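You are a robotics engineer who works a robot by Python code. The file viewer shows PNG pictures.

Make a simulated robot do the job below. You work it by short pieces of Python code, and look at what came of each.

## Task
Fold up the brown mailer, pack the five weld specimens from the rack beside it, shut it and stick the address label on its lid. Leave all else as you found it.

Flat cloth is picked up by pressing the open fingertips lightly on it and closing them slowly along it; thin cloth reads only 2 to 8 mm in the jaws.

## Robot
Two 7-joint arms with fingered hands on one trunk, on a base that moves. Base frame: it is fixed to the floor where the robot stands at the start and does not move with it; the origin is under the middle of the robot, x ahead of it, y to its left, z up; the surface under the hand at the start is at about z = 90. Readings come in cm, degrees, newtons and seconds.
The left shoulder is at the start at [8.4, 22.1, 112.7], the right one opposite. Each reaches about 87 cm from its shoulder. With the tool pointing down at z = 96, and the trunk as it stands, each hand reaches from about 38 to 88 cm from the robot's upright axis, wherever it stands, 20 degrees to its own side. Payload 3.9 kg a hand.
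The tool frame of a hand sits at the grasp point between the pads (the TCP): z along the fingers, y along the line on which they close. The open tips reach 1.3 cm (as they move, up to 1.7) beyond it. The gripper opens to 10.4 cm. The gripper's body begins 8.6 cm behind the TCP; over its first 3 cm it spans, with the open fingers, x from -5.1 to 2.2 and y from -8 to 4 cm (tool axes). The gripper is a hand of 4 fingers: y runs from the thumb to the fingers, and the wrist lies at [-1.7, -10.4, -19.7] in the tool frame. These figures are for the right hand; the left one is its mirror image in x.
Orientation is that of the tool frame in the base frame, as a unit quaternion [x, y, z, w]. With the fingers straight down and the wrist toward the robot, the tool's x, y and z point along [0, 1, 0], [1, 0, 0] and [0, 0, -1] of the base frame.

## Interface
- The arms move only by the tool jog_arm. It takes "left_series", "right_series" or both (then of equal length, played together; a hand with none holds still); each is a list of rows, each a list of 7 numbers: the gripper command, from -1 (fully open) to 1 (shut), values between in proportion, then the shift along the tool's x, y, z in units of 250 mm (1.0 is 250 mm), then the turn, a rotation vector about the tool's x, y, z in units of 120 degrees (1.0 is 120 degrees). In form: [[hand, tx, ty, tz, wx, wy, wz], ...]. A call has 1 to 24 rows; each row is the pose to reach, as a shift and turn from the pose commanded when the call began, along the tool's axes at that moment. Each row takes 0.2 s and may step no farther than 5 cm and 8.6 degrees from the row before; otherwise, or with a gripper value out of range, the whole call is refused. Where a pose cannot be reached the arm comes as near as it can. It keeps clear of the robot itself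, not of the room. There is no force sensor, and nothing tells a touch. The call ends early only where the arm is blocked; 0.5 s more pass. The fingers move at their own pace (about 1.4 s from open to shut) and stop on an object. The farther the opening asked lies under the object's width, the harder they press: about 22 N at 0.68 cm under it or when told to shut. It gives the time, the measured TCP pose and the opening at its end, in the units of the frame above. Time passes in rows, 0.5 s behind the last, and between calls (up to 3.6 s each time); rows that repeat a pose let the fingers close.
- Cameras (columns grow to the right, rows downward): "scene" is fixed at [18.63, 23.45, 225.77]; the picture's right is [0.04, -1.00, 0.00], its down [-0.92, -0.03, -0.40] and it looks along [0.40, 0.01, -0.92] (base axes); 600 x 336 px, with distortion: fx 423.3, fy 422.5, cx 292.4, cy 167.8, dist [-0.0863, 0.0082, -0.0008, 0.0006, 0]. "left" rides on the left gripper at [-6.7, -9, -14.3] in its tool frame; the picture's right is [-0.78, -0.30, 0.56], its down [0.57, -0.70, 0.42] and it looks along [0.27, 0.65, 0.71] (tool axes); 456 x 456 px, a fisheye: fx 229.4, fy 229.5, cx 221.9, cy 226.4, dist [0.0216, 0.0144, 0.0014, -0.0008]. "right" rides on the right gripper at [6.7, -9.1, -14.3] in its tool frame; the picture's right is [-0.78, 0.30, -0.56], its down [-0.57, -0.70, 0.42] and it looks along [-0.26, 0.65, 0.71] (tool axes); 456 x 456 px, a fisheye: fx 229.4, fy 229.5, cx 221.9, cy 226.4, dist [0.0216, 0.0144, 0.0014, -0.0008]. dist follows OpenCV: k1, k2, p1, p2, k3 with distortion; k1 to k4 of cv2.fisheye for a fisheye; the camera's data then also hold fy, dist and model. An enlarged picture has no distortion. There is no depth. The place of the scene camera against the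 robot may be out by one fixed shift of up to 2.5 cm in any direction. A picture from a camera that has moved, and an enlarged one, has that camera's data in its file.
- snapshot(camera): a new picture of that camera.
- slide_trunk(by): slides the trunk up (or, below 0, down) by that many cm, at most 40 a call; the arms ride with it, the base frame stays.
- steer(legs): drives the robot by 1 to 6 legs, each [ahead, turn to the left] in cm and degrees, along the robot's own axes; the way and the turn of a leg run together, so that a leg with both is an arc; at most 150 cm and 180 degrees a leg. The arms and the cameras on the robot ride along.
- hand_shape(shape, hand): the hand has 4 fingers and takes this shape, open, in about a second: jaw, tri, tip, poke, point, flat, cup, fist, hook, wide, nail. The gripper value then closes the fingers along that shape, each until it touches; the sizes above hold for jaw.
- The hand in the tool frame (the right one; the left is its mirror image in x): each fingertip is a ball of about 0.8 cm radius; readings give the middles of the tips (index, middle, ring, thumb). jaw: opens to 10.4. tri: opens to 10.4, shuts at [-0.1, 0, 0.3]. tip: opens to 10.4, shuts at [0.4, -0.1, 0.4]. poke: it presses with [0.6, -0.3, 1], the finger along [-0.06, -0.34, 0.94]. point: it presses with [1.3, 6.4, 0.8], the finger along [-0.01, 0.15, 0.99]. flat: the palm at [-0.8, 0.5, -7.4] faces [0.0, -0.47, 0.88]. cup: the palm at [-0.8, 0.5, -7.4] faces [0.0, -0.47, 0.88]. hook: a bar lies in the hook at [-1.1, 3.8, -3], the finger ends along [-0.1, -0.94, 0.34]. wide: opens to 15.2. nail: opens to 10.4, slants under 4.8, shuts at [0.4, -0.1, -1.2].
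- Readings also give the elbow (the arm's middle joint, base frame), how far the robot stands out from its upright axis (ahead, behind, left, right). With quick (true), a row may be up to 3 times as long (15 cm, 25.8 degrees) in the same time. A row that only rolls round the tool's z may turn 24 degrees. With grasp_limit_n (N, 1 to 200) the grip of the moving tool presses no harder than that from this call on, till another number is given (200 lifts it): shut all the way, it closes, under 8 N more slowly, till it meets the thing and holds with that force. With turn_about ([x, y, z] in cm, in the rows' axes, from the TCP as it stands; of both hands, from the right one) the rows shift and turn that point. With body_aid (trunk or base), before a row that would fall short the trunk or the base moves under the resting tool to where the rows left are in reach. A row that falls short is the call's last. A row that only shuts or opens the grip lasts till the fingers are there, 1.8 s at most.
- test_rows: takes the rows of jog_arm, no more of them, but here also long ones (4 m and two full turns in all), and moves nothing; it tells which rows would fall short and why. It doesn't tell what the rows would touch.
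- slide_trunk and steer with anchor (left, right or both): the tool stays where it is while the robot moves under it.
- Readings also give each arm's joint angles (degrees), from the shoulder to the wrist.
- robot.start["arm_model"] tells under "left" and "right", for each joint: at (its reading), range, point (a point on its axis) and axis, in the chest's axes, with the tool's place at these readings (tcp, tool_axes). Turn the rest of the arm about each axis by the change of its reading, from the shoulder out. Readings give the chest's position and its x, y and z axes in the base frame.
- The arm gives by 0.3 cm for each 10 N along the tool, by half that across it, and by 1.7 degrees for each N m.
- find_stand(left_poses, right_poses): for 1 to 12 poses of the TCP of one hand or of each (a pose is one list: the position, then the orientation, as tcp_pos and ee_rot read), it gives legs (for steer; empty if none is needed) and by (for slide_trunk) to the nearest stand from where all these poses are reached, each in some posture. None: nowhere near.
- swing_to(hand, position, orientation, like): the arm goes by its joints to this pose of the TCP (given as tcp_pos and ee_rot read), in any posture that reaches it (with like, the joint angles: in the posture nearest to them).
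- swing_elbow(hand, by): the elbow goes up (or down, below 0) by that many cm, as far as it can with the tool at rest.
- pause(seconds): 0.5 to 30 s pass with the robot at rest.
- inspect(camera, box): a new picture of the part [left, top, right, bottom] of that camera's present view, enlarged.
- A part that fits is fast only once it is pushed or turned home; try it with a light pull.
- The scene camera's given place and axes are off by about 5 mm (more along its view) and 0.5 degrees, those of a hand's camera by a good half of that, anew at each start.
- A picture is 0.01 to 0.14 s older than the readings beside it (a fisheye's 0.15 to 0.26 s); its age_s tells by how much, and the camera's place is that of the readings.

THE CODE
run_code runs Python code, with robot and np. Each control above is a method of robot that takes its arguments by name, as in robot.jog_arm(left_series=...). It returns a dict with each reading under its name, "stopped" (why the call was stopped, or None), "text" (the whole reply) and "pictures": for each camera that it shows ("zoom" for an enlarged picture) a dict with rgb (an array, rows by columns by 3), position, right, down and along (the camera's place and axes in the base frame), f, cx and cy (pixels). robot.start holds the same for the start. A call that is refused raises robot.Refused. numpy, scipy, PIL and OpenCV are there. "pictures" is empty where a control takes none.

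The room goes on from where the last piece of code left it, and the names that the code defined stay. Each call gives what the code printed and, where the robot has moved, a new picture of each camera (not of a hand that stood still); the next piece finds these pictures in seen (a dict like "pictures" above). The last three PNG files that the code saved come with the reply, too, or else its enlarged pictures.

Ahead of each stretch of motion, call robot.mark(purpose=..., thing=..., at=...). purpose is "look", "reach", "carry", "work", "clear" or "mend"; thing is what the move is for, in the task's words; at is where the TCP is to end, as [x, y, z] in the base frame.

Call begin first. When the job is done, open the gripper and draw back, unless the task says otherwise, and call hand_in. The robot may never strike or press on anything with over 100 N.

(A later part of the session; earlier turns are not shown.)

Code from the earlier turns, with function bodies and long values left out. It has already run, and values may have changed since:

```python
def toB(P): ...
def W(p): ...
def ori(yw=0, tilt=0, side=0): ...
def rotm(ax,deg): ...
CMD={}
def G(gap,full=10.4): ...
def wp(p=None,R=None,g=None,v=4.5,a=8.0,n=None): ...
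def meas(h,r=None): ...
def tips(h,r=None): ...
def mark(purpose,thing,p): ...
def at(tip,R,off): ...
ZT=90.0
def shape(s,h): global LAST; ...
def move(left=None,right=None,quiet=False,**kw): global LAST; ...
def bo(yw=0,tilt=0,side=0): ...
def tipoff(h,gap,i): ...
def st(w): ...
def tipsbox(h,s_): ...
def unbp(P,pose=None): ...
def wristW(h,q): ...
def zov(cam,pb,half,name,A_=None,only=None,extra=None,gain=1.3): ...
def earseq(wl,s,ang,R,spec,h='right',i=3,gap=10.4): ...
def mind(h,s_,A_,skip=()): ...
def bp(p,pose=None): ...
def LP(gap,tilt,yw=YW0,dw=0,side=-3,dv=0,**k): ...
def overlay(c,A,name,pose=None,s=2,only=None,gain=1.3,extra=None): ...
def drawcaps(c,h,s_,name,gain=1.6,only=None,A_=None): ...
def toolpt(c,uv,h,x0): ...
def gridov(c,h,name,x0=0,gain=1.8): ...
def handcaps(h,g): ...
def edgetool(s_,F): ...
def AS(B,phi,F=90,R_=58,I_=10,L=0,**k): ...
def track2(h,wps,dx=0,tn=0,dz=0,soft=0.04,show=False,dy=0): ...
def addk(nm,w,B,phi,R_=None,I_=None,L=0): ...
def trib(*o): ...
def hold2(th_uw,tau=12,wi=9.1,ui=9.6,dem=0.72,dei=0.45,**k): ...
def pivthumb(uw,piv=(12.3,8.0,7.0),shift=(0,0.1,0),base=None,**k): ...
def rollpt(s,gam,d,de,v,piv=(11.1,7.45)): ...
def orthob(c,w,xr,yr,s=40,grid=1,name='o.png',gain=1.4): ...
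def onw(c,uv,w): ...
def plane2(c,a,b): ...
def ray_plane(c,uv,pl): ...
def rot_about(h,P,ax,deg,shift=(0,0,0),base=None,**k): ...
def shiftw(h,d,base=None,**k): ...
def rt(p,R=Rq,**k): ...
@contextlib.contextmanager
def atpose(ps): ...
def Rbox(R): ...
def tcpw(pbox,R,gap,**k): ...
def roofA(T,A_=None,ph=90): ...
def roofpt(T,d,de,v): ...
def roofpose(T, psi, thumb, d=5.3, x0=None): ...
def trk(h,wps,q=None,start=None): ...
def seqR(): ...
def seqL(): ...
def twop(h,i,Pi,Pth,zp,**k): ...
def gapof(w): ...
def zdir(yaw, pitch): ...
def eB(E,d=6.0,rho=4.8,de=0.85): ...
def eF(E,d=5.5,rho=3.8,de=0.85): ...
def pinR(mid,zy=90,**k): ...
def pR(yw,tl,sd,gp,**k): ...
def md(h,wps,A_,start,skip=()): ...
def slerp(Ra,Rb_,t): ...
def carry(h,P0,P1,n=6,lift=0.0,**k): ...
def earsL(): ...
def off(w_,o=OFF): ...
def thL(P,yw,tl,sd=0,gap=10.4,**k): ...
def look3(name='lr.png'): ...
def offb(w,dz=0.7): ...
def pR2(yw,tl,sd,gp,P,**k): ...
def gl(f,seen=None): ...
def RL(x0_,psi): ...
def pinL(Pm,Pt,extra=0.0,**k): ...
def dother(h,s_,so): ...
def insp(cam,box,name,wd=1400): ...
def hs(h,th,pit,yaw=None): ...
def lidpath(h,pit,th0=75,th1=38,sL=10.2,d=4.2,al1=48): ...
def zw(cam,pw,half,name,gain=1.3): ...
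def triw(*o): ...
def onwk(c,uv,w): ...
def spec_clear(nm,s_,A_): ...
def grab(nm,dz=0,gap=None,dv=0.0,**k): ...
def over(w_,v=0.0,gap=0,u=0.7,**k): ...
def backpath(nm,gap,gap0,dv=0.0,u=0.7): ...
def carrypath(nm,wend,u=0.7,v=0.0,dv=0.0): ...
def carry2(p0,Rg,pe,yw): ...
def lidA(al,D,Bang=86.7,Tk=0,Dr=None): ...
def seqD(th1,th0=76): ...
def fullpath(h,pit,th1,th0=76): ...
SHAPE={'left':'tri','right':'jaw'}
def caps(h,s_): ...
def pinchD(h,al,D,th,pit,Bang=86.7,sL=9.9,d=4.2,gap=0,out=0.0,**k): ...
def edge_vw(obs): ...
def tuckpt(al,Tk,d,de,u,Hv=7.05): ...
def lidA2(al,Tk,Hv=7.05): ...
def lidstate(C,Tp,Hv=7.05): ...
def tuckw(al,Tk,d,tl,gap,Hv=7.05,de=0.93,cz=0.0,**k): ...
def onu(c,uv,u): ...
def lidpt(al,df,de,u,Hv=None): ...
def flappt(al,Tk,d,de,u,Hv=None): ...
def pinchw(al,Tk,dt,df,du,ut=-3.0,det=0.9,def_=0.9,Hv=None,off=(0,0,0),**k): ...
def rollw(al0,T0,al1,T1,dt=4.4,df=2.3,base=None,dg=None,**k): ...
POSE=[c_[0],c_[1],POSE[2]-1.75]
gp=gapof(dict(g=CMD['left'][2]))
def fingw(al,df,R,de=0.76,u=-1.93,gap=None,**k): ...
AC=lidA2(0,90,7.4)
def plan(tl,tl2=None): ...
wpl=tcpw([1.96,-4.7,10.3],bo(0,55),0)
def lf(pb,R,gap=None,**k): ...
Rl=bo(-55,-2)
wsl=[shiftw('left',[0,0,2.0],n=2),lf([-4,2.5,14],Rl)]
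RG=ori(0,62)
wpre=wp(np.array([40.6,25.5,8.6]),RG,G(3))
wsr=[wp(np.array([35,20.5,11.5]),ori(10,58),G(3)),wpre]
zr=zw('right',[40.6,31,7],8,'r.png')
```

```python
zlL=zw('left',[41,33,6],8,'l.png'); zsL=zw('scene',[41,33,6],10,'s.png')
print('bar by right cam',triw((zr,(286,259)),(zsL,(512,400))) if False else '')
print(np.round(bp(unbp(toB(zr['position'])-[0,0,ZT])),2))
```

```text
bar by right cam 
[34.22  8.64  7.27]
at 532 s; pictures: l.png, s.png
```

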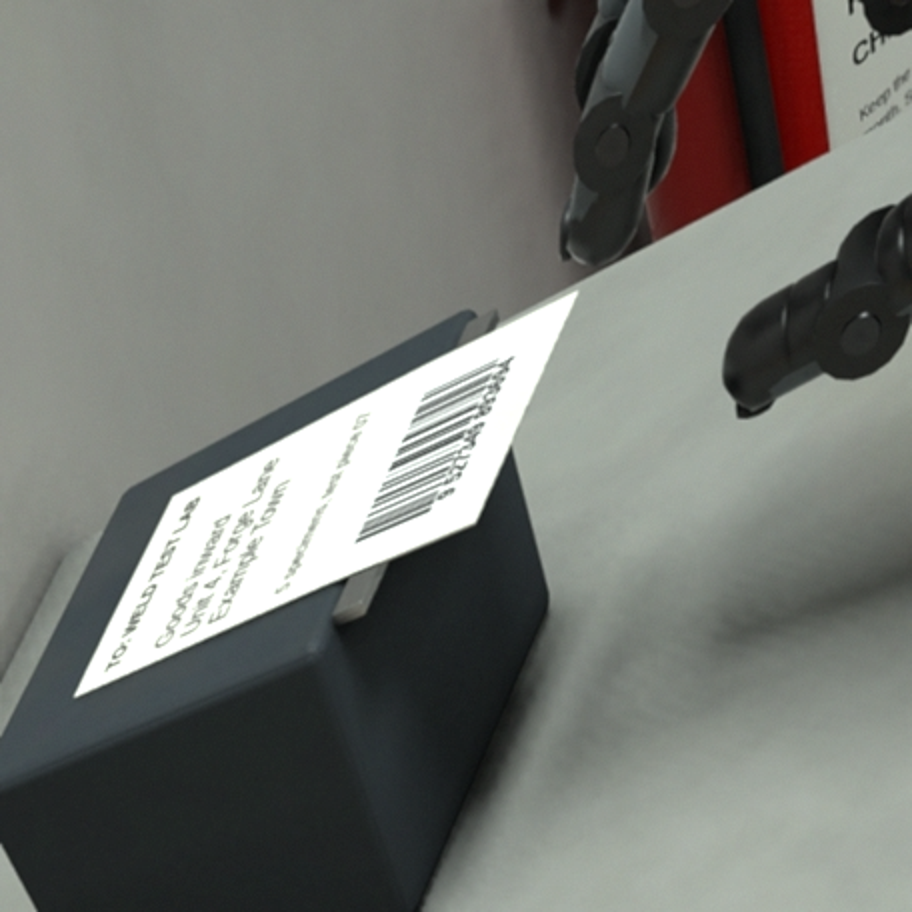

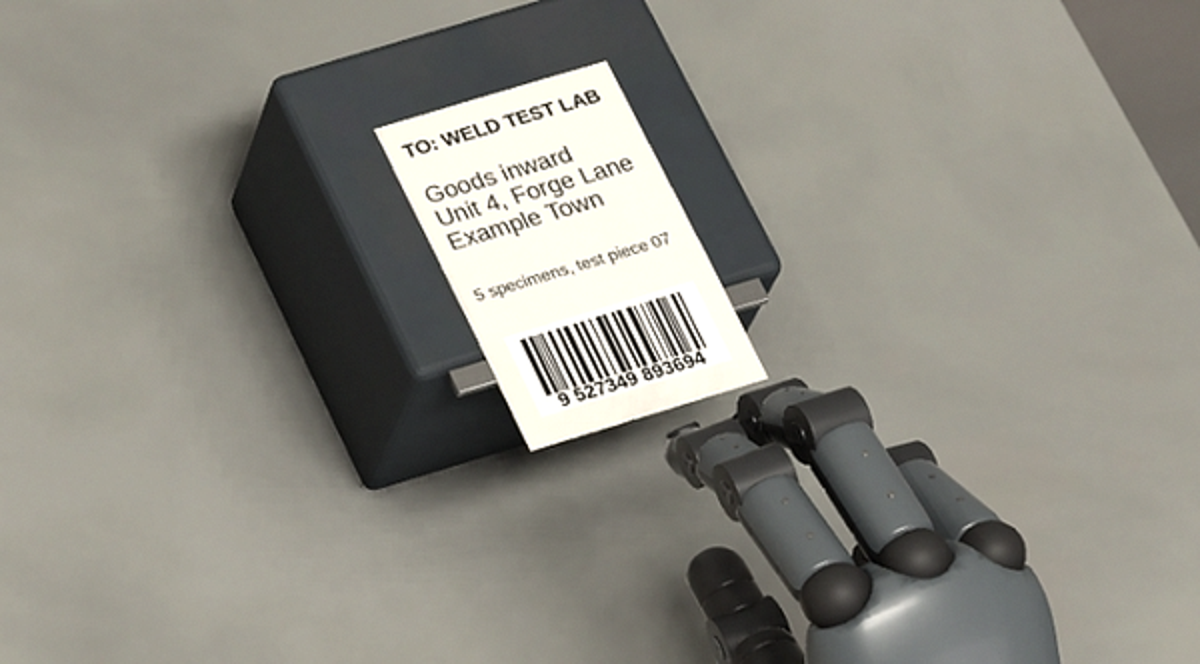

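```python
for n,a,b in [('label FL',(529,451),(475,525)),('label FR',(768,377),(578,291)),('label BL',(373,129),(75,696)),('label BR',(606,61),(172,495)),('bar L',(460,395),(364,615)),('thumb',(718,575),(762,365))]:
    print(n,triw((zsL,a),(zlL,b)))
print('bar L (right cam)',triw((zsL,(460,395)),(zr,(286,262))),'label FL',triw((zsL,(529,451)),(zr,(343,287))))
print(tips('right')[3])
```

```text
label FL (array([36.77, 29.54,  7.45]), [0.01, 0.01])
label FR (array([44.4 , 29.51,  7.47]), [0.01, 0.01])
label BL (array([36.8 , 40.85,  7.62]), [0.01, 0.01])
label BR (array([44.38, 40.81,  7.63]), [0.03, 0.03])
bar L (array([35.76, 32.03,  7.14]), [0.04, 0.04])
thumb (array([40.91, 24.69,  6.02]), [0.05, 0.05])
bar L (right cam) (array([35.75, 31.96,  7.22]), [0.01, 0.01]) label FL (array([36.72, 29.54,  7.42]), [0.06, 0.06])
[40.7  24.54  6.34]
at 532 s; pictures: none, as the robot has not moved
```

```python
wg=wp(np.array([40.45,30.45,8.0]),RG,G(2.0),n=3)
wc=wp(g=G(0),n=1)
mark('reach','address label',wg['p'])
move(right=[wg,wc,wp(n=2)],grasp_limit_n=12)
zr=zw('right',[40.6,31,7],8,'r.png')
zl=zw('left',[41,33,6],8,'l.png'); zs=zw('scene',[41,33,6],10,'s.png')
```

```text
t 534.3
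 left p[-8.56 18.48 14.83] err[ 0.1  -0.04  0.2 ] rot[0.66 0.26 0.03] gap 4.22 q[60, 23, -53, 86, 52, -67, 15]
    tool tips [[-0.87, 2.86, 0.35], [1.13, 2.89, 0.39], [2.99, -0.74, -5.37], [-0.07, -3.01, 0.33]]
    box tips [[-6.06, 20.1, 14.39], [-7.58, 21.41, 14.37], [-11.18, 19.91, 20.25], [-10.45, 16.12, 14.59]]
 right p[40.45 30.44  8.05] err[ 0.   -0.01  0.05] rot[ 0.02 -0.06 -0.04] gap 0.02 q[21, 19, 41, 45, -48, 38, 48]
    tool tips [[0.68, 0.68, 0.41], [-1.12, 0.72, 0.42], [-2.95, -0.71, -5.87], [-0.07, -0.67, 0.27]]
    box tips [[39.77, 31.13, 8.46], [41.57, 31.15, 8.49], [43.4, 24.92, 10.18], [40.52, 30.37, 7.33]]
at 534 s; pictures: scene, right, r.png, l.png, s.png
```

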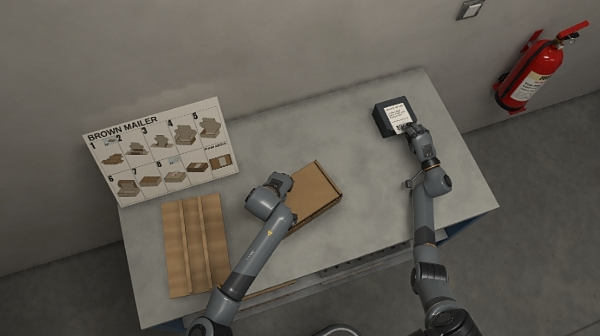

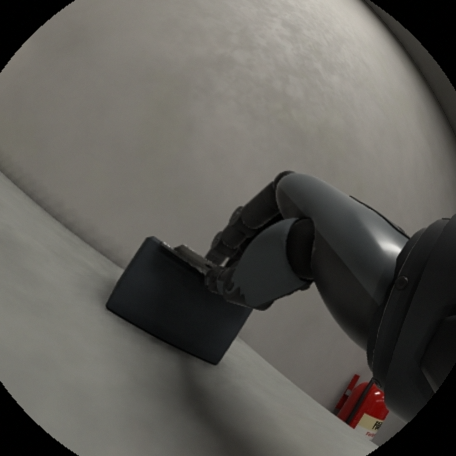

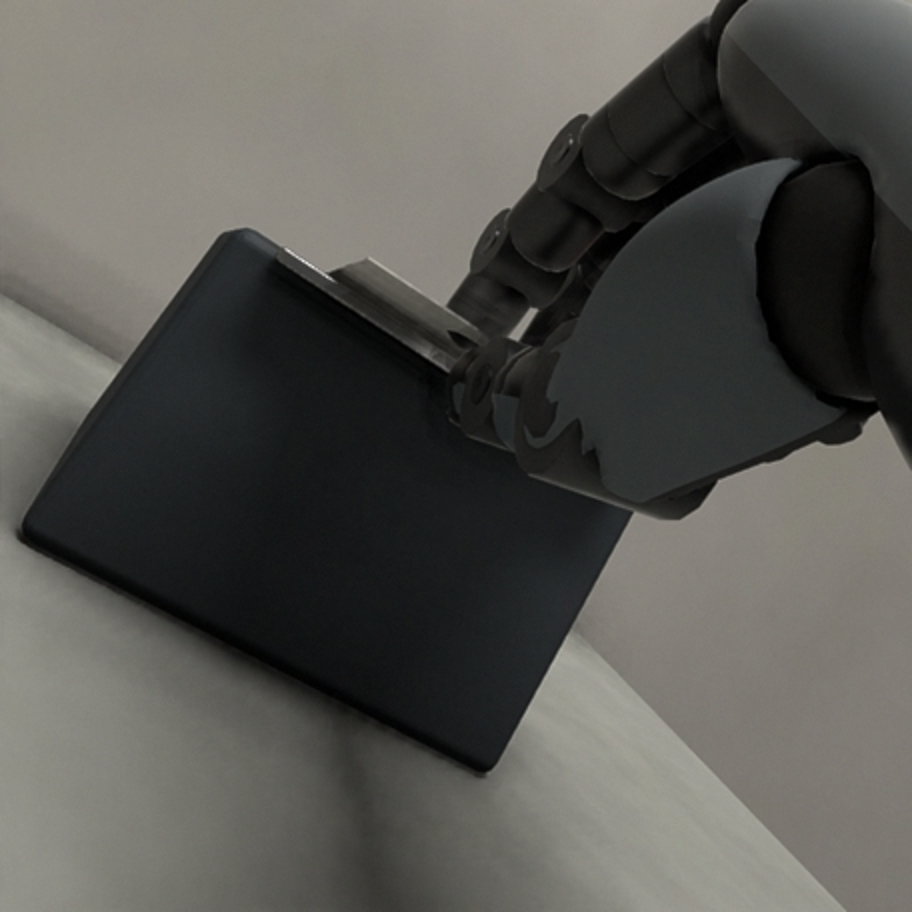

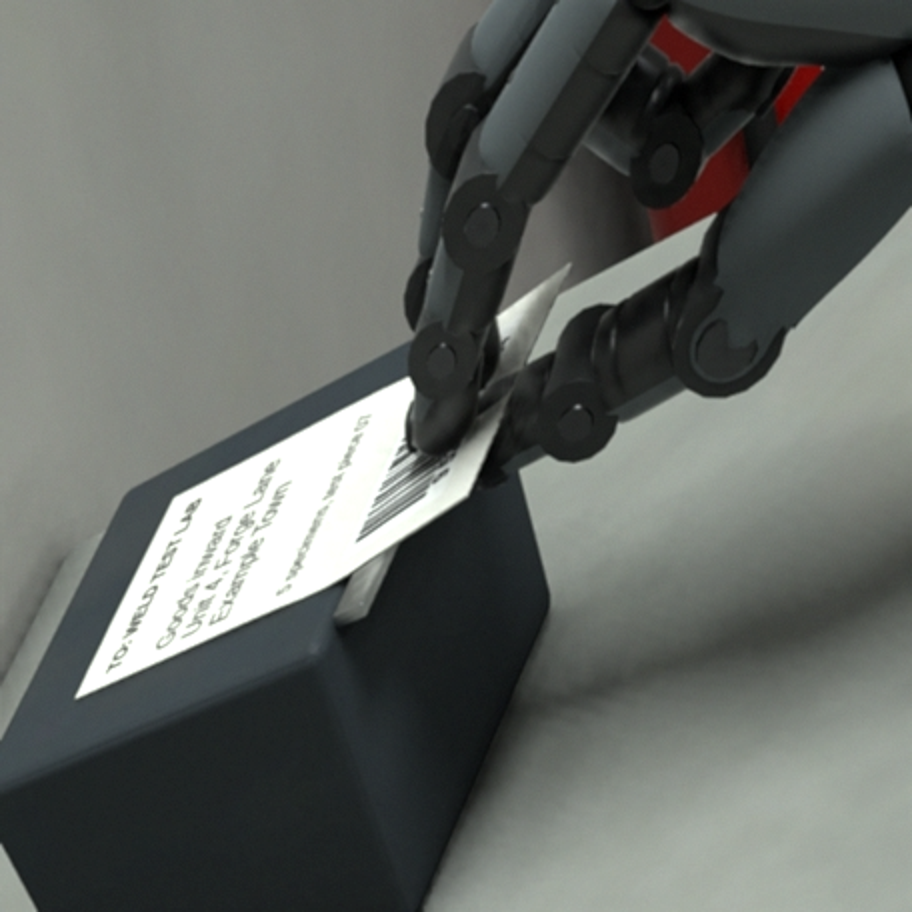

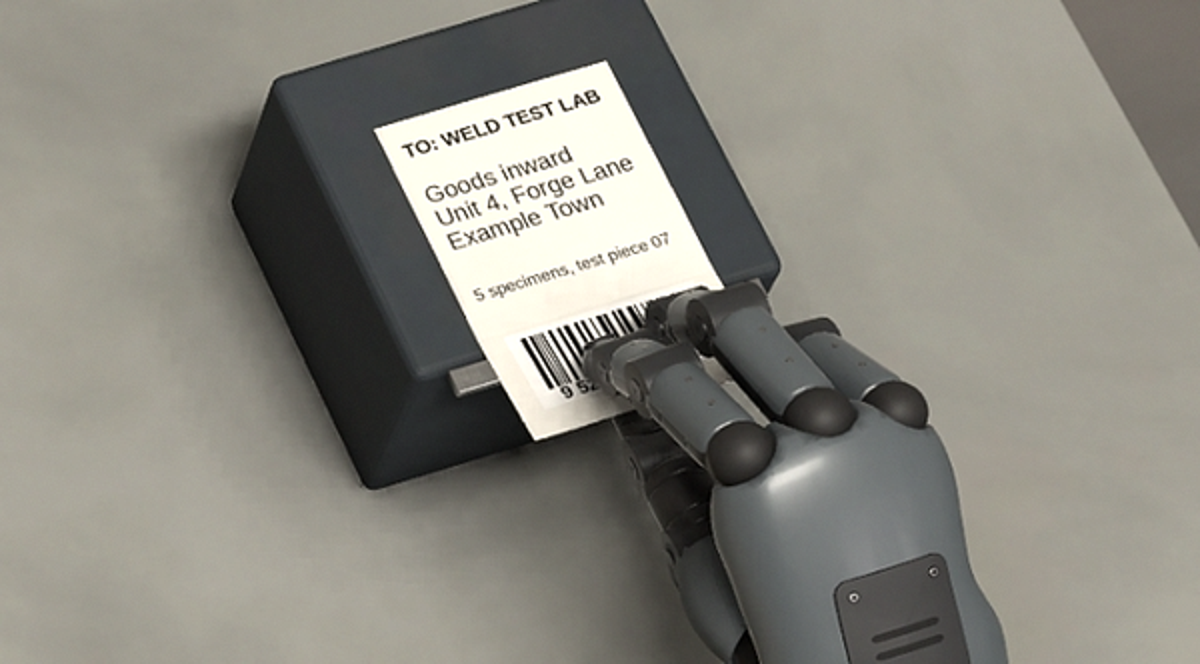

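```python
p0=CMD['right'][0].copy()
ws=[wp(p0+[0,2.4,6.2],ori(0,58),n=6),wp(p0+[0,2.0,9.5],ori(0,58),n=2)]
print(track2('right',ws))
mark('carry','address label',ws[-1]['p'])
move(right=ws)
zr=zw('right',[40.6,36,13],10,'r.png')
zl=zw('left',[41,36,12],11,'l.png'); zs=zw('scene',[41,35,12],12,'s.png')
```

```text
[43, 43, 44, 45, 46, 47, 48, 50, 51]
t 536.9
 left p[-8.54 18.54 14.83] err[0.11 0.03 0.2 ] rot[ 0.55  0.23 -0.06] gap 4.22 q[60, 23, -53, 86, 52, -67, 15]
    tool tips [[-0.87, 2.86, 0.35], [1.13, 2.89, 0.39], [2.99, -0.74, -5.37], [-0.07, -3.01, 0.33]]
    box tips [[-6.04, 20.17, 14.39], [-7.56, 21.48, 14.36], [-11.16, 20.0, 20.25], [-10.43, 16.19, 14.59]]
 right p[40.45 32.48 17.36] err[ 0.    0.03 -0.14] rot[-0.05 -0.04 -0.11] gap 0.01 q[17, 28, 30, 59, -58, 24, 74]
    tool tips [[0.68, 0.68, 0.41], [-1.13, 0.49, 0.43], [-2.97, -0.41, -6.59], [0.05, -0.58, 0.29]]
    box tips [[39.77, 33.19, 17.72], [41.58, 33.1, 17.55], [43.41, 26.67, 20.51], [40.4, 32.42, 16.71]]
at 537 s; pictures: scene, right, r.png, l.png, s.png
```

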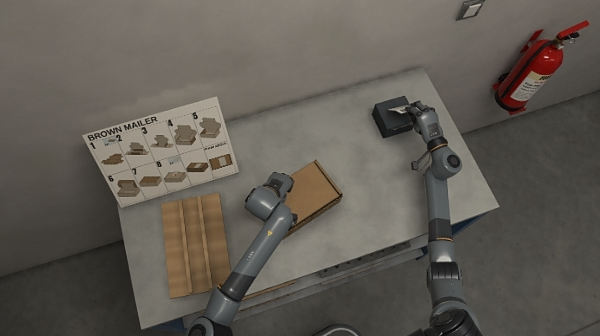

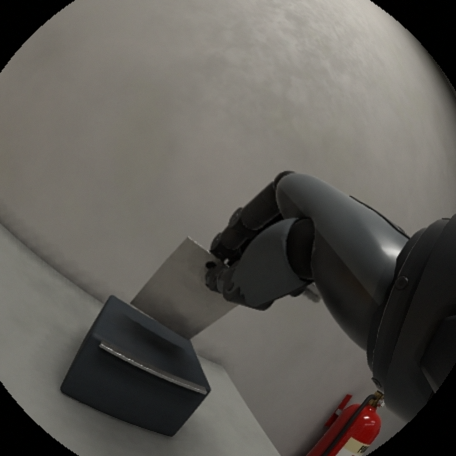

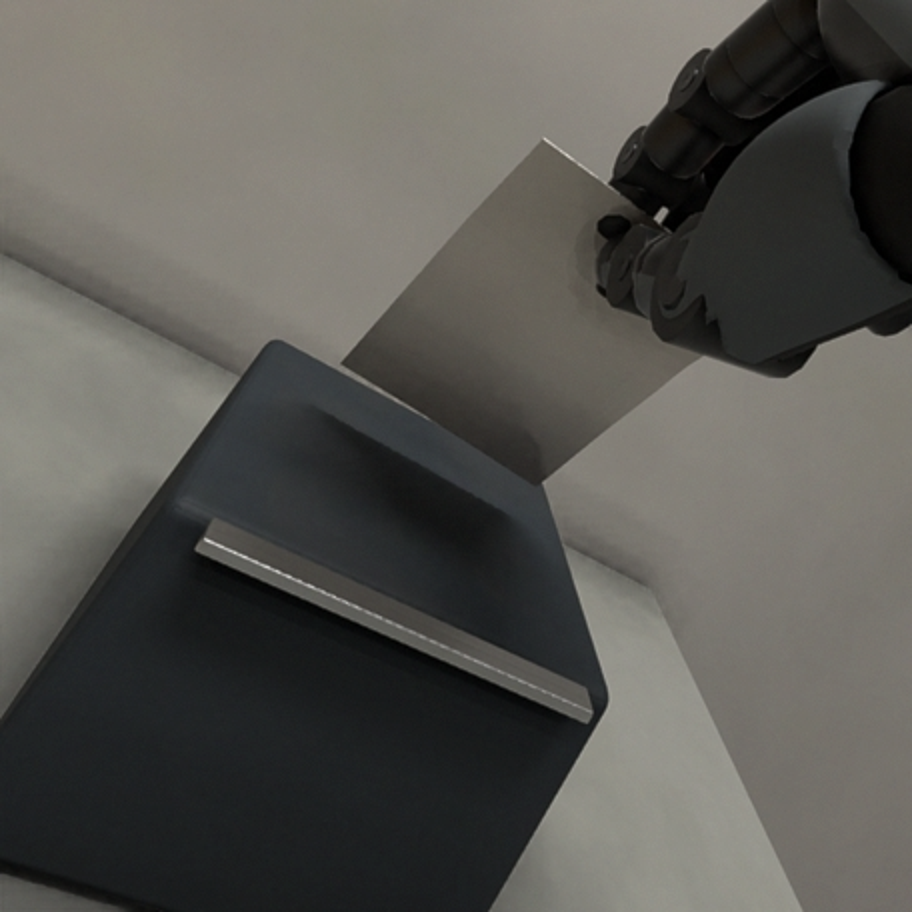

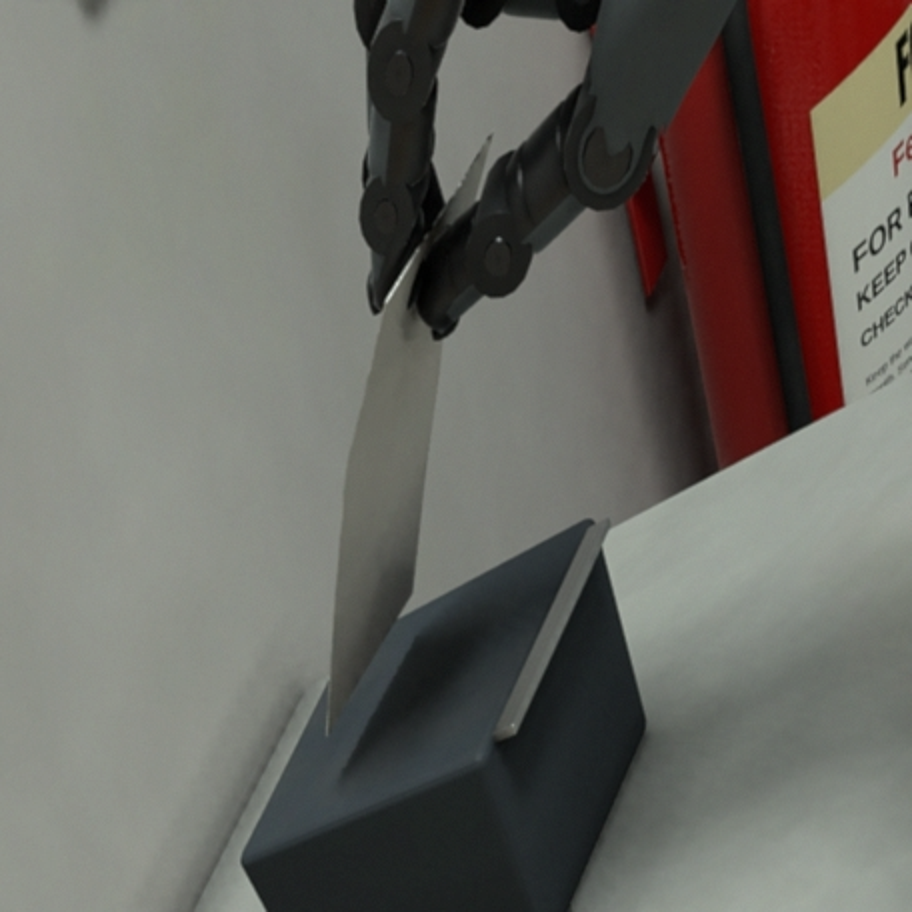

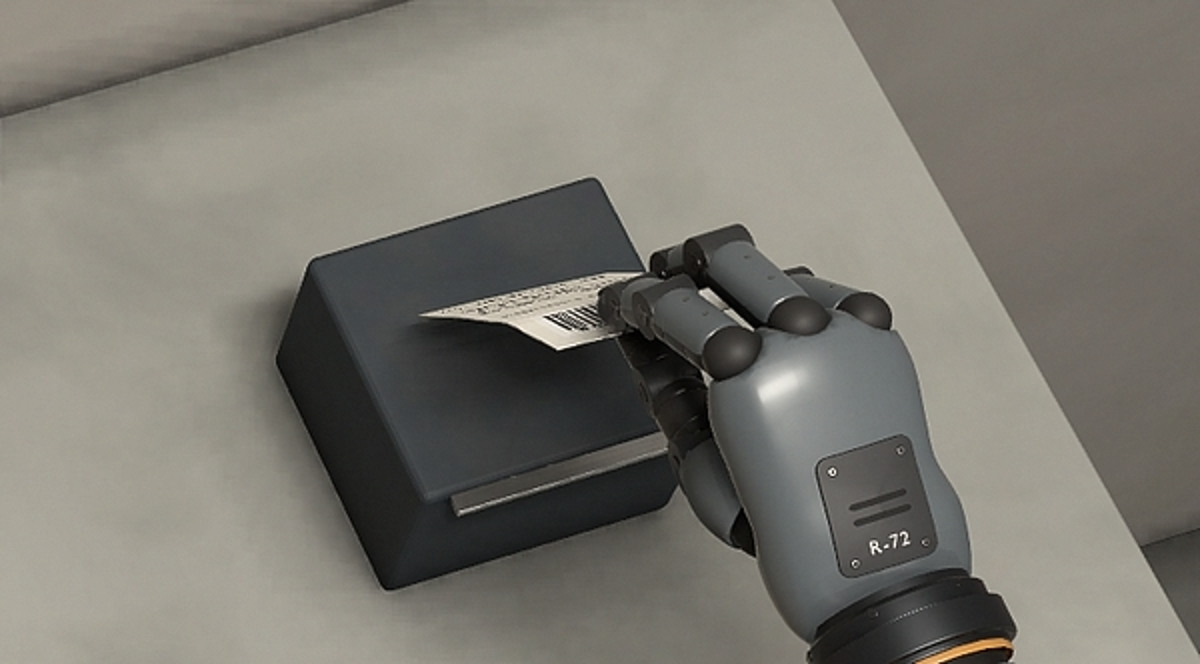

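```python
NL=triw((zs,(556,350)),(zl,(385,305)),(zr,(544,138))); FLc=triw((zs,(419,316)),(zl,(329,738)),(zr,(341,364))); FRc=triw((zs,(600,271)),(zl,(412,594)),(zr,(540,484)))
print('near L',NL,'far L',FLc,'far R',FRc); print('kink',triw((zs,(508,322)),(zl,(348,462))))
print('bar L',triw((zs,(459,514)),(zl,(514,735)),(zr,(200,545))))
print(np.linalg.norm(NL[0]-FLc[0]), meas('right')[0])
```

```text
near L (array([36.82, 32.19, 18.09]), [0.13, 0.16, 0.09]) far L (array([36.93, 39.24,  9.12]), [0.07, 0.1, 0.05]) far R (array([44.38, 38.85,  8.89]), [0.27, 0.08, 0.25])
kink (array([36.74, 34.77, 15.74]), [0.06, 0.06])
bar L (array([35.78, 32.06,  7.26]), [0.12, 0.13, 0.08])
11.409447839400471 [40.45 32.48 17.36]
at 537 s; pictures: none, as the robot has not moved
```

```python
zl=zov('left',[0,-1,7],15,'l.png',only=['NO'])
zs=zov('scene',[0,0,8],14,'s.png',only=['NO'])
```

```text
at 537 s; pictures: l.png, s.png
```

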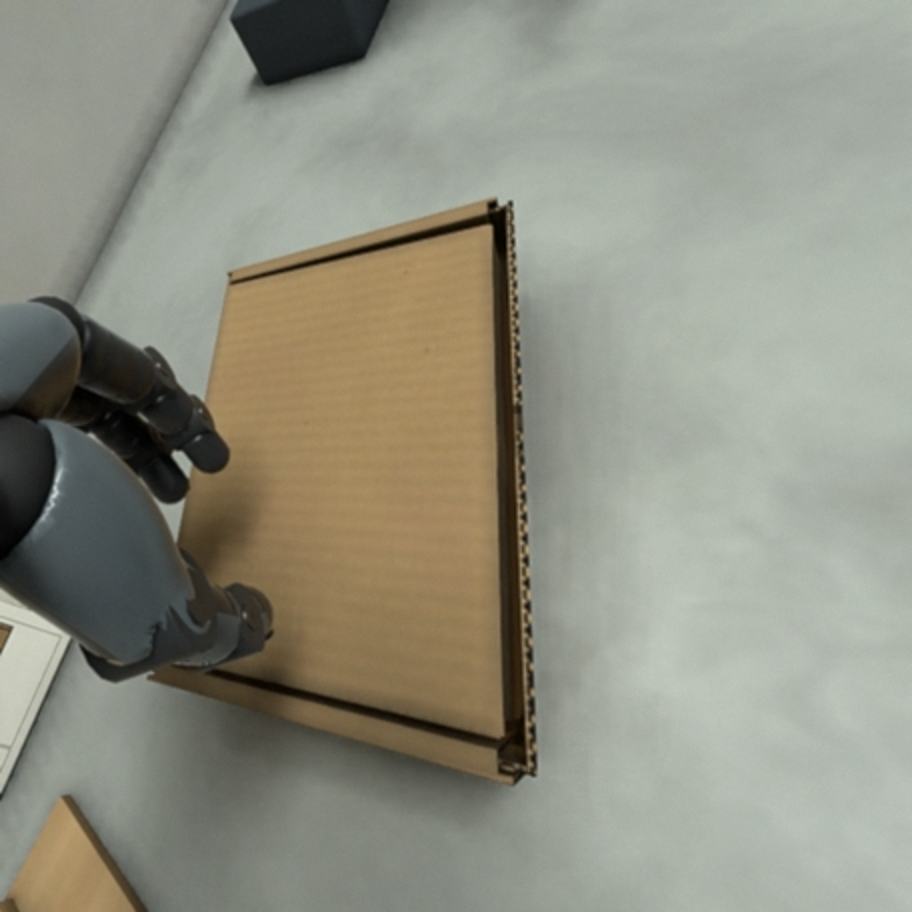

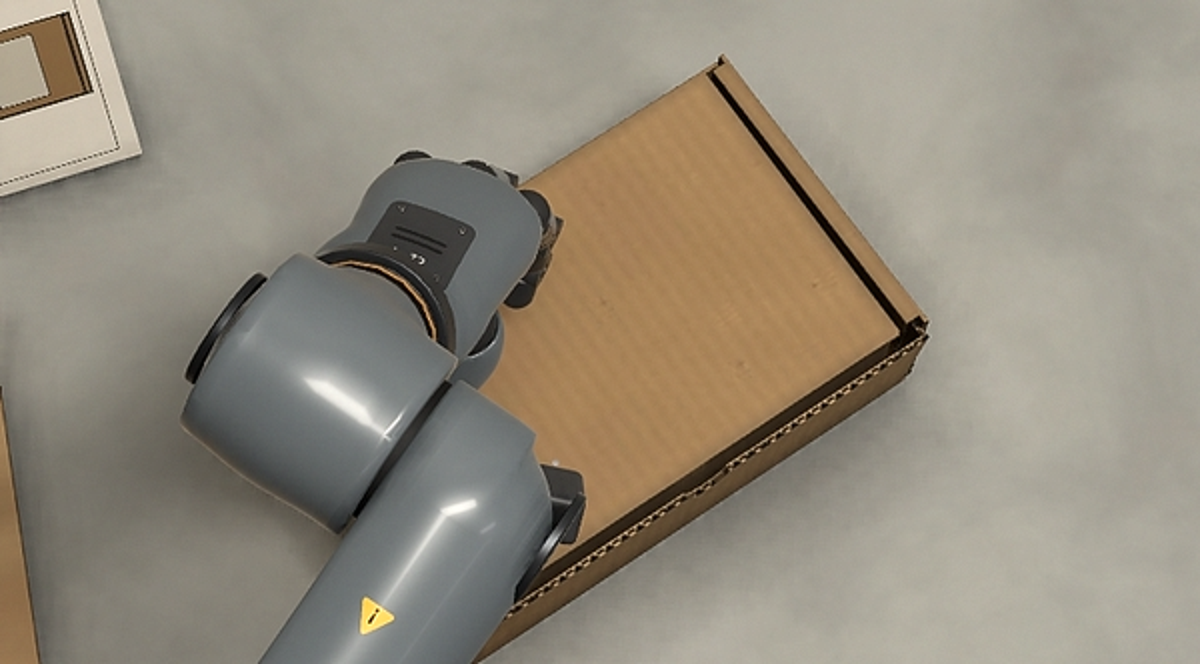

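```python
print('lid FR',trib((zs,(899,337)),(zl,(491,225))),'lid BR',trib((zs,(708,74)),(zl,(231,284))),'box BR',trib((zs,(723,55)),(zl,(229,272))),'wall FR',trib((zs,(928,319)),(zl,(496,199))))
print('lid FL',onw(zl,(503,738),7.3),'wall FL',onw(zl,(515,783),7.45),'wall BL',onw(zl,(148,678),7.45))
UL=1.8
wt=tcpw([UL,-0.95,17.3],bo(0,57),0)
arc=[tcpw([UL,-0.95,15.8],bo(0,57),0),tcpw([UL,-2.35,14.15],bo(0,57),0),tcpw([UL,-3.45,12.3],bo(0,56),0),tcpw([UL,-4.0,10.2],bo(0,55),0)]
mid=wp(np.array([30,27,19.]),ori(4,57),G(0))
print(track2('right',[mid,wt]+arc))
for w in [wt]+arc: print(dother('right',st(w),CMD['left']),mind('right',st(w),AC))
for n,a,b,r in caps('left',CMD['left']): print(n,np.round(unbp(a),1),np.round(unbp(b),1),r)
```

```text
lid FR (array([10.37, -7.05,  7.49]), [0.16, 0.16]) lid BR (array([10.4 ,  7.09,  8.09]), [0.06, 0.06]) box BR (array([11.5,  7.5,  8. ]), [0.06, 0.06]) wall FR (array([11.82, -7.2 ,  7.57]), [0.06, 0.06])
lid FL [-10.84  -6.97   7.24] wall FL [-12.01  -7.3    7.39] wall BL [-12.09   8.03   7.39]
[51, 50, 50, 51, 51, 49, 45, 42, 39, 38, 37, 40, 40, 40, 42]
(2.35, 'idxT/idxP') (7.82, 'thI/L')
(2.44, 'idxM/idxP') (6.31, 'thI/L')
(3.66, 'idxT/idxM') (4.64, 'thI/L')
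(4.63, 'idxM/idxM') (2.82, 'thI/L')
(5.36, 'idxM/idxT') (0.75, 'thI/L')
idxP [-3.4  1.5 21.9] [-1.9  2.6 17.8] 1.0
idxM [-1.9  2.6 17.8] [-2.5  2.3 15.4] 0.92
idxT [-2.5  2.3 15.4] [-3.4  1.7 14. ] 0.82
palm [-3.4  1.5 21.9] [-8.1 -1.3 25.3] 1.35
midP [-4.3  3.5 21.6] [-2.9  4.5 17.6] 1.0
midM [-2.9  4.5 17.6] [-3.6  4.  15.2] 0.92
midT [-3.6  4.  15.2] [-4.6  3.3 14. ] 0.82
palm [-4.3  3.5 21.6] [-9.1  0.1 25.3] 1.35
palm [-5.9  5.1 21.9] [-10.1   1.6  25.3] 1.35
thT [-9.3 -1.4 16.3] [-8.8 -1.  14.4] 0.84
thI [-9.3 -1.4 16.3] [-9.3 -1.4 16.3] 1.0
thM [-9.3 -1.4 19.8] [-9.3 -1.4 16.3] 0.9
thK [-9.3 -1.4 19.8] [-9.3 -1.4 19.8] 1.2
thP [-7.4 -0.4 24.1] [-9.  -1.3 20.5] 1.3
flange [-12.   -1.1  28.6] [-12.6  -1.6  29.8] 3.6
wrist [-14.6  -3.   33.3] [-15.2  -3.4  34.4] 5.0
cam [ -9.8 -10.   29.6] [-11.1 -12.2  32.3] 1.8
camarm [-10.   -9.7  29.7] [-10.9  -4.9  29.1] 1.0
ringP [-5.9  5.1 21.9] [-5.4  5.3 18.4] 1.0
ringM [-5.4  5.3 18.4] [-7.4  3.8 18.4] 0.92
ringT [-7.4  3.8 18.4] [-8.4  2.9 20. ] 0.82
at 537 s; pictures: none, as the robot has not moved
```

```python
UL=1.7
wt=tcpw([UL,-0.85,17.4],bo(0,57),0)
mid=wp(np.array([32,28,19.]),ori(3,57),G(0))
mark('carry','address label',wt['p'])
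move(right=[mid,dict(wt,v=4.0)],left=[shiftw('left',[-2.5,0.5,0],n=5)])
zl=zov('left',[2,1,11],11,'l.png',only=['NO'])
zr=zov('right',[2,1,11],11,'r.png',only=['NO'])
zs=zov('scene',[0,0,8],14,'s.png',only=['NO'])
```

```text
t 540.4
 left p[-11.02  18.25  14.84] err[ 0.17 -0.11  0.21] rot[0.55 0.23 0.03] gap 4.22 q[58, 26, -51, 89, 53, -68, 13]
    tool tips [[-0.87, 2.86, 0.35], [1.13, 2.89, 0.39], [2.99, -0.74, -5.37], [-0.07, -3.01, 0.33]]
    box tips [[-8.53, 19.87, 14.4], [-10.04, 21.18, 14.37], [-13.65, 19.69, 20.26], [-12.91, 15.89, 14.6]]
 right p[-0.08 19.13 17.43] err[ 0.32  0.06 -0.11] rot[ 0.08 -0.11 -0.07] gap 0.01 q[-1, 30, -23, 107, -66, -23, 92]
    tool tips [[0.7, 0.58, 0.39], [-1.13, 0.49, 0.43], [-2.97, -0.41, -6.59], [0.05, -0.58, 0.29]]
    box tips [[-0.92, 19.57, 17.7], [0.85, 20.02, 17.61], [4.26, 14.33, 20.68], [-0.11, 19.04, 16.79]]
at 540 s; pictures: scene, right, left, l.png, r.png, s.png
```

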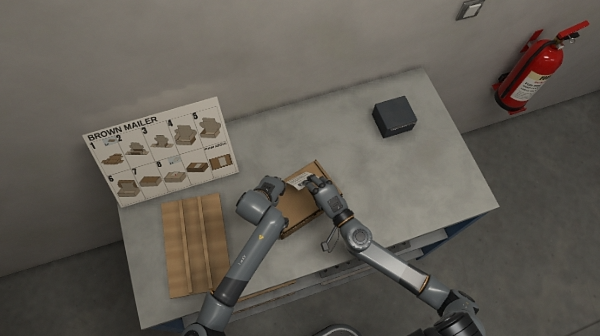

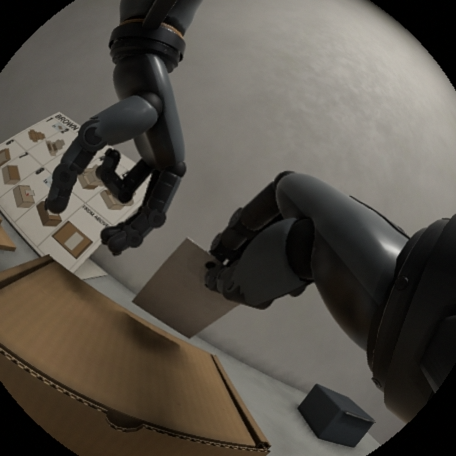

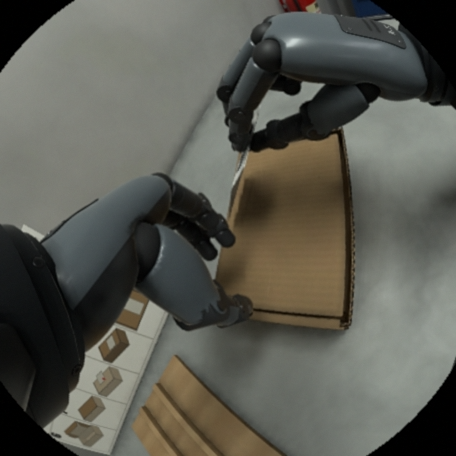

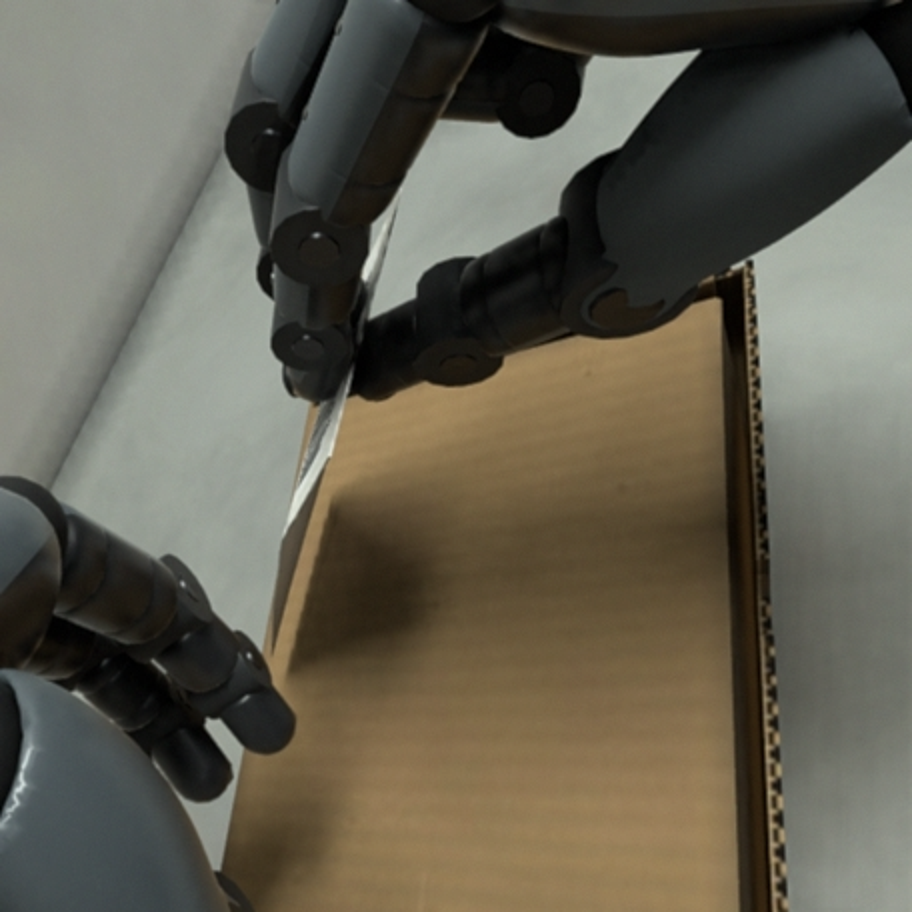

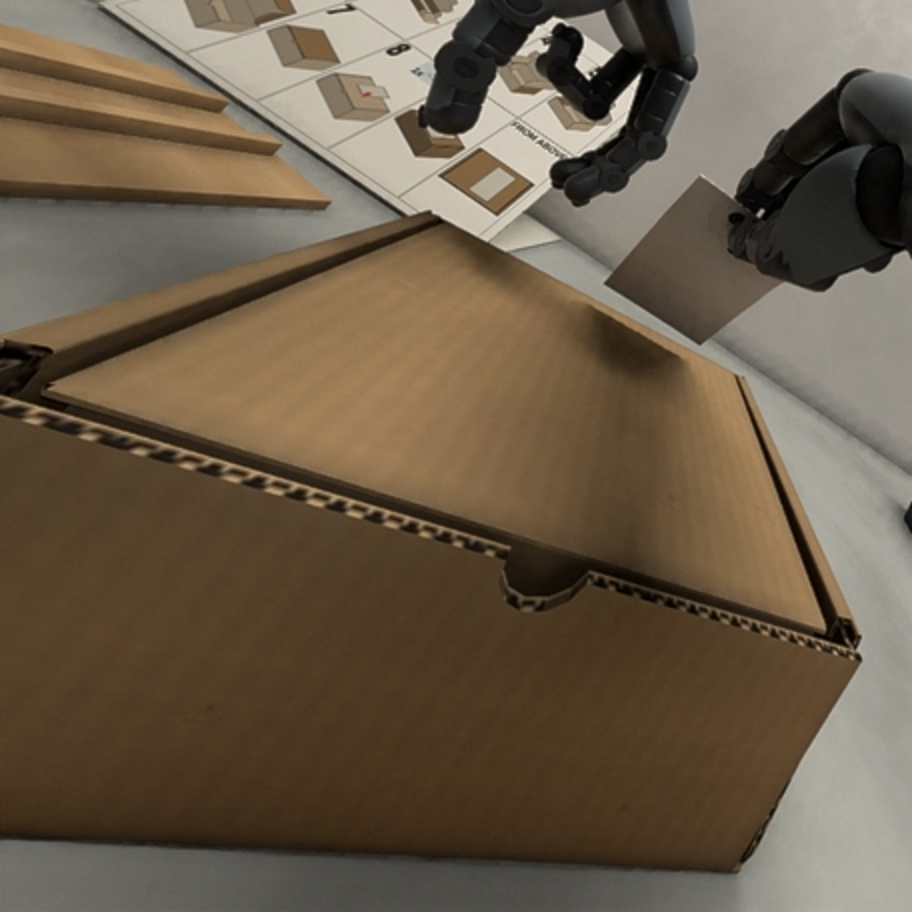

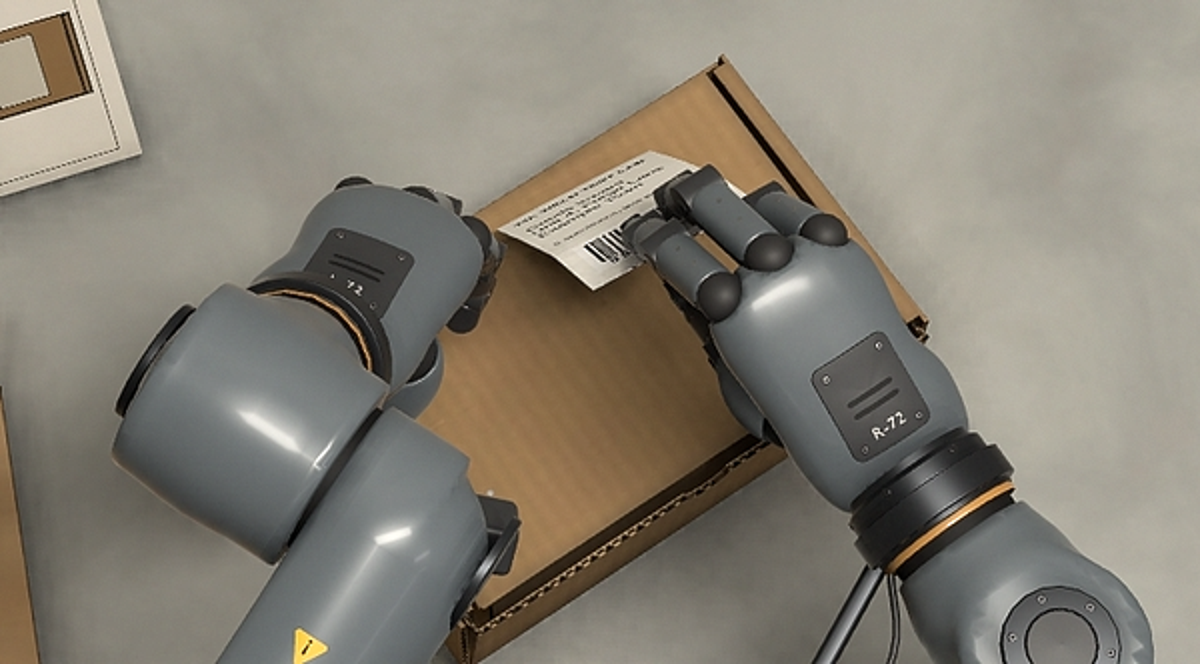

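```python
print('far L',trib((zs,(497,229)),(zl,(273,655)),(zr,(605,283))),'far R',trib((zs,(650,151)),(zr,(700,344))),'near L',trib((zs,(593,290)),(zl,(330,458)),(zr,(702,175))))
print('lid FR',trib((zl,(721,298)),(zr,(826,630))),'lid FL',trib((zs,(477,600)),(zr,(47,387))),'box BR',trib((zs,(723,55)),(zr,(744,376))),'lid BR',trib((zs,(708,74)),(zr,(737,378))))
print(unbp(meas('right')[0]))
```

```text
far L (array([-1.4 ,  5.68,  9.37]), [0.07, 0.09, 0.04]) far R (array([6.  , 5.16, 9.  ]), [0.03, 0.03]) near L (array([-1.55, -1.36, 18.04]), [0.06, 0.09, 0.05])
lid FR (array([10.61, -7.03,  7.13]), [0.11, 0.11]) lid FL (array([-10.77,  -6.8 ,   7.08]), [0.15, 0.15]) box BR (array([11.63,  7.62,  7.55]), [0.03, 0.03]) lid BR (array([10.77,  7.22,  7.38]), [0.13, 0.13])
[ 2.02 -0.87 17.29]
at 540 s; pictures: none, as the robot has not moved
```

```python
Rb_=rotm([0,0,1],POSE[2]); TW=Rb_@rotm([0,-0.58,0.81],4.3)@Rb_.T
RP=lambda tl:TW@bo(0,tl)
UL=1.42
ws=[tcpw([UL,-0.5,15.7],RP(57),0,n=3),tcpw([UL,-1.75,14.45],RP(57),0,n=1),tcpw([UL+0.05,-2.85,13.0],RP(57),0,n=1),tcpw([UL+0.1,-3.55,11.55],RP(57),0,n=1),tcpw([UL+0.1,-3.9,10.1],RP(56),0,n=2)]
print(track2('right',ws),mind('right',st(ws[-1]),AC))
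mark('carry','address label',ws[-1]['p'])
move(right=ws)
zl=zov('left',[2,0,8],9,'l.png',only=['NO'])
zr=zov('right',[2,0,9],9,'r.png',only=['NO'])
zs=zov('scene',[0,0,8],14,'s.png',only=['NO'])
```

```text
[37, 38, 40, 41, 41, 41, 42, 42, 43] (0.61, 'thI/L')
t 542.5
 left p[-10.98  18.27  14.85] err[ 0.22 -0.08  0.22] rot[0.55 0.23 0.03] gap 4.22 q[58, 26, -51, 89, 53, -68, 13]
    tool tips [[-0.87, 2.86, 0.35], [1.13, 2.89, 0.39], [2.99, -0.74, -5.37], [-0.07, -3.01, 0.33]]
    box tips [[-8.49, 19.9, 14.41], [-10.0, 21.2, 14.38], [-13.6, 19.72, 20.27], [-12.87, 15.92, 14.61]]
 right p[ 0.5  16.23 10.16] err[ 0.28  0.19 -0.02] rot[ 0.23 -0.12 -0.2 ] gap 0.01 q[-6, 35, -24, 101, -98, -19, 125]
    tool tips [[0.7, 0.58, 0.39], [-1.11, 0.56, 0.22], [-2.97, -0.41, -6.59], [0.05, -0.58, 0.29]]
    box tips [[-0.38, 16.63, 10.39], [1.38, 17.05, 10.55], [4.96, 11.7, 13.63], [0.51, 16.15, 9.52]]
at 542 s; pictures: scene, right, l.png, r.png, s.png
```

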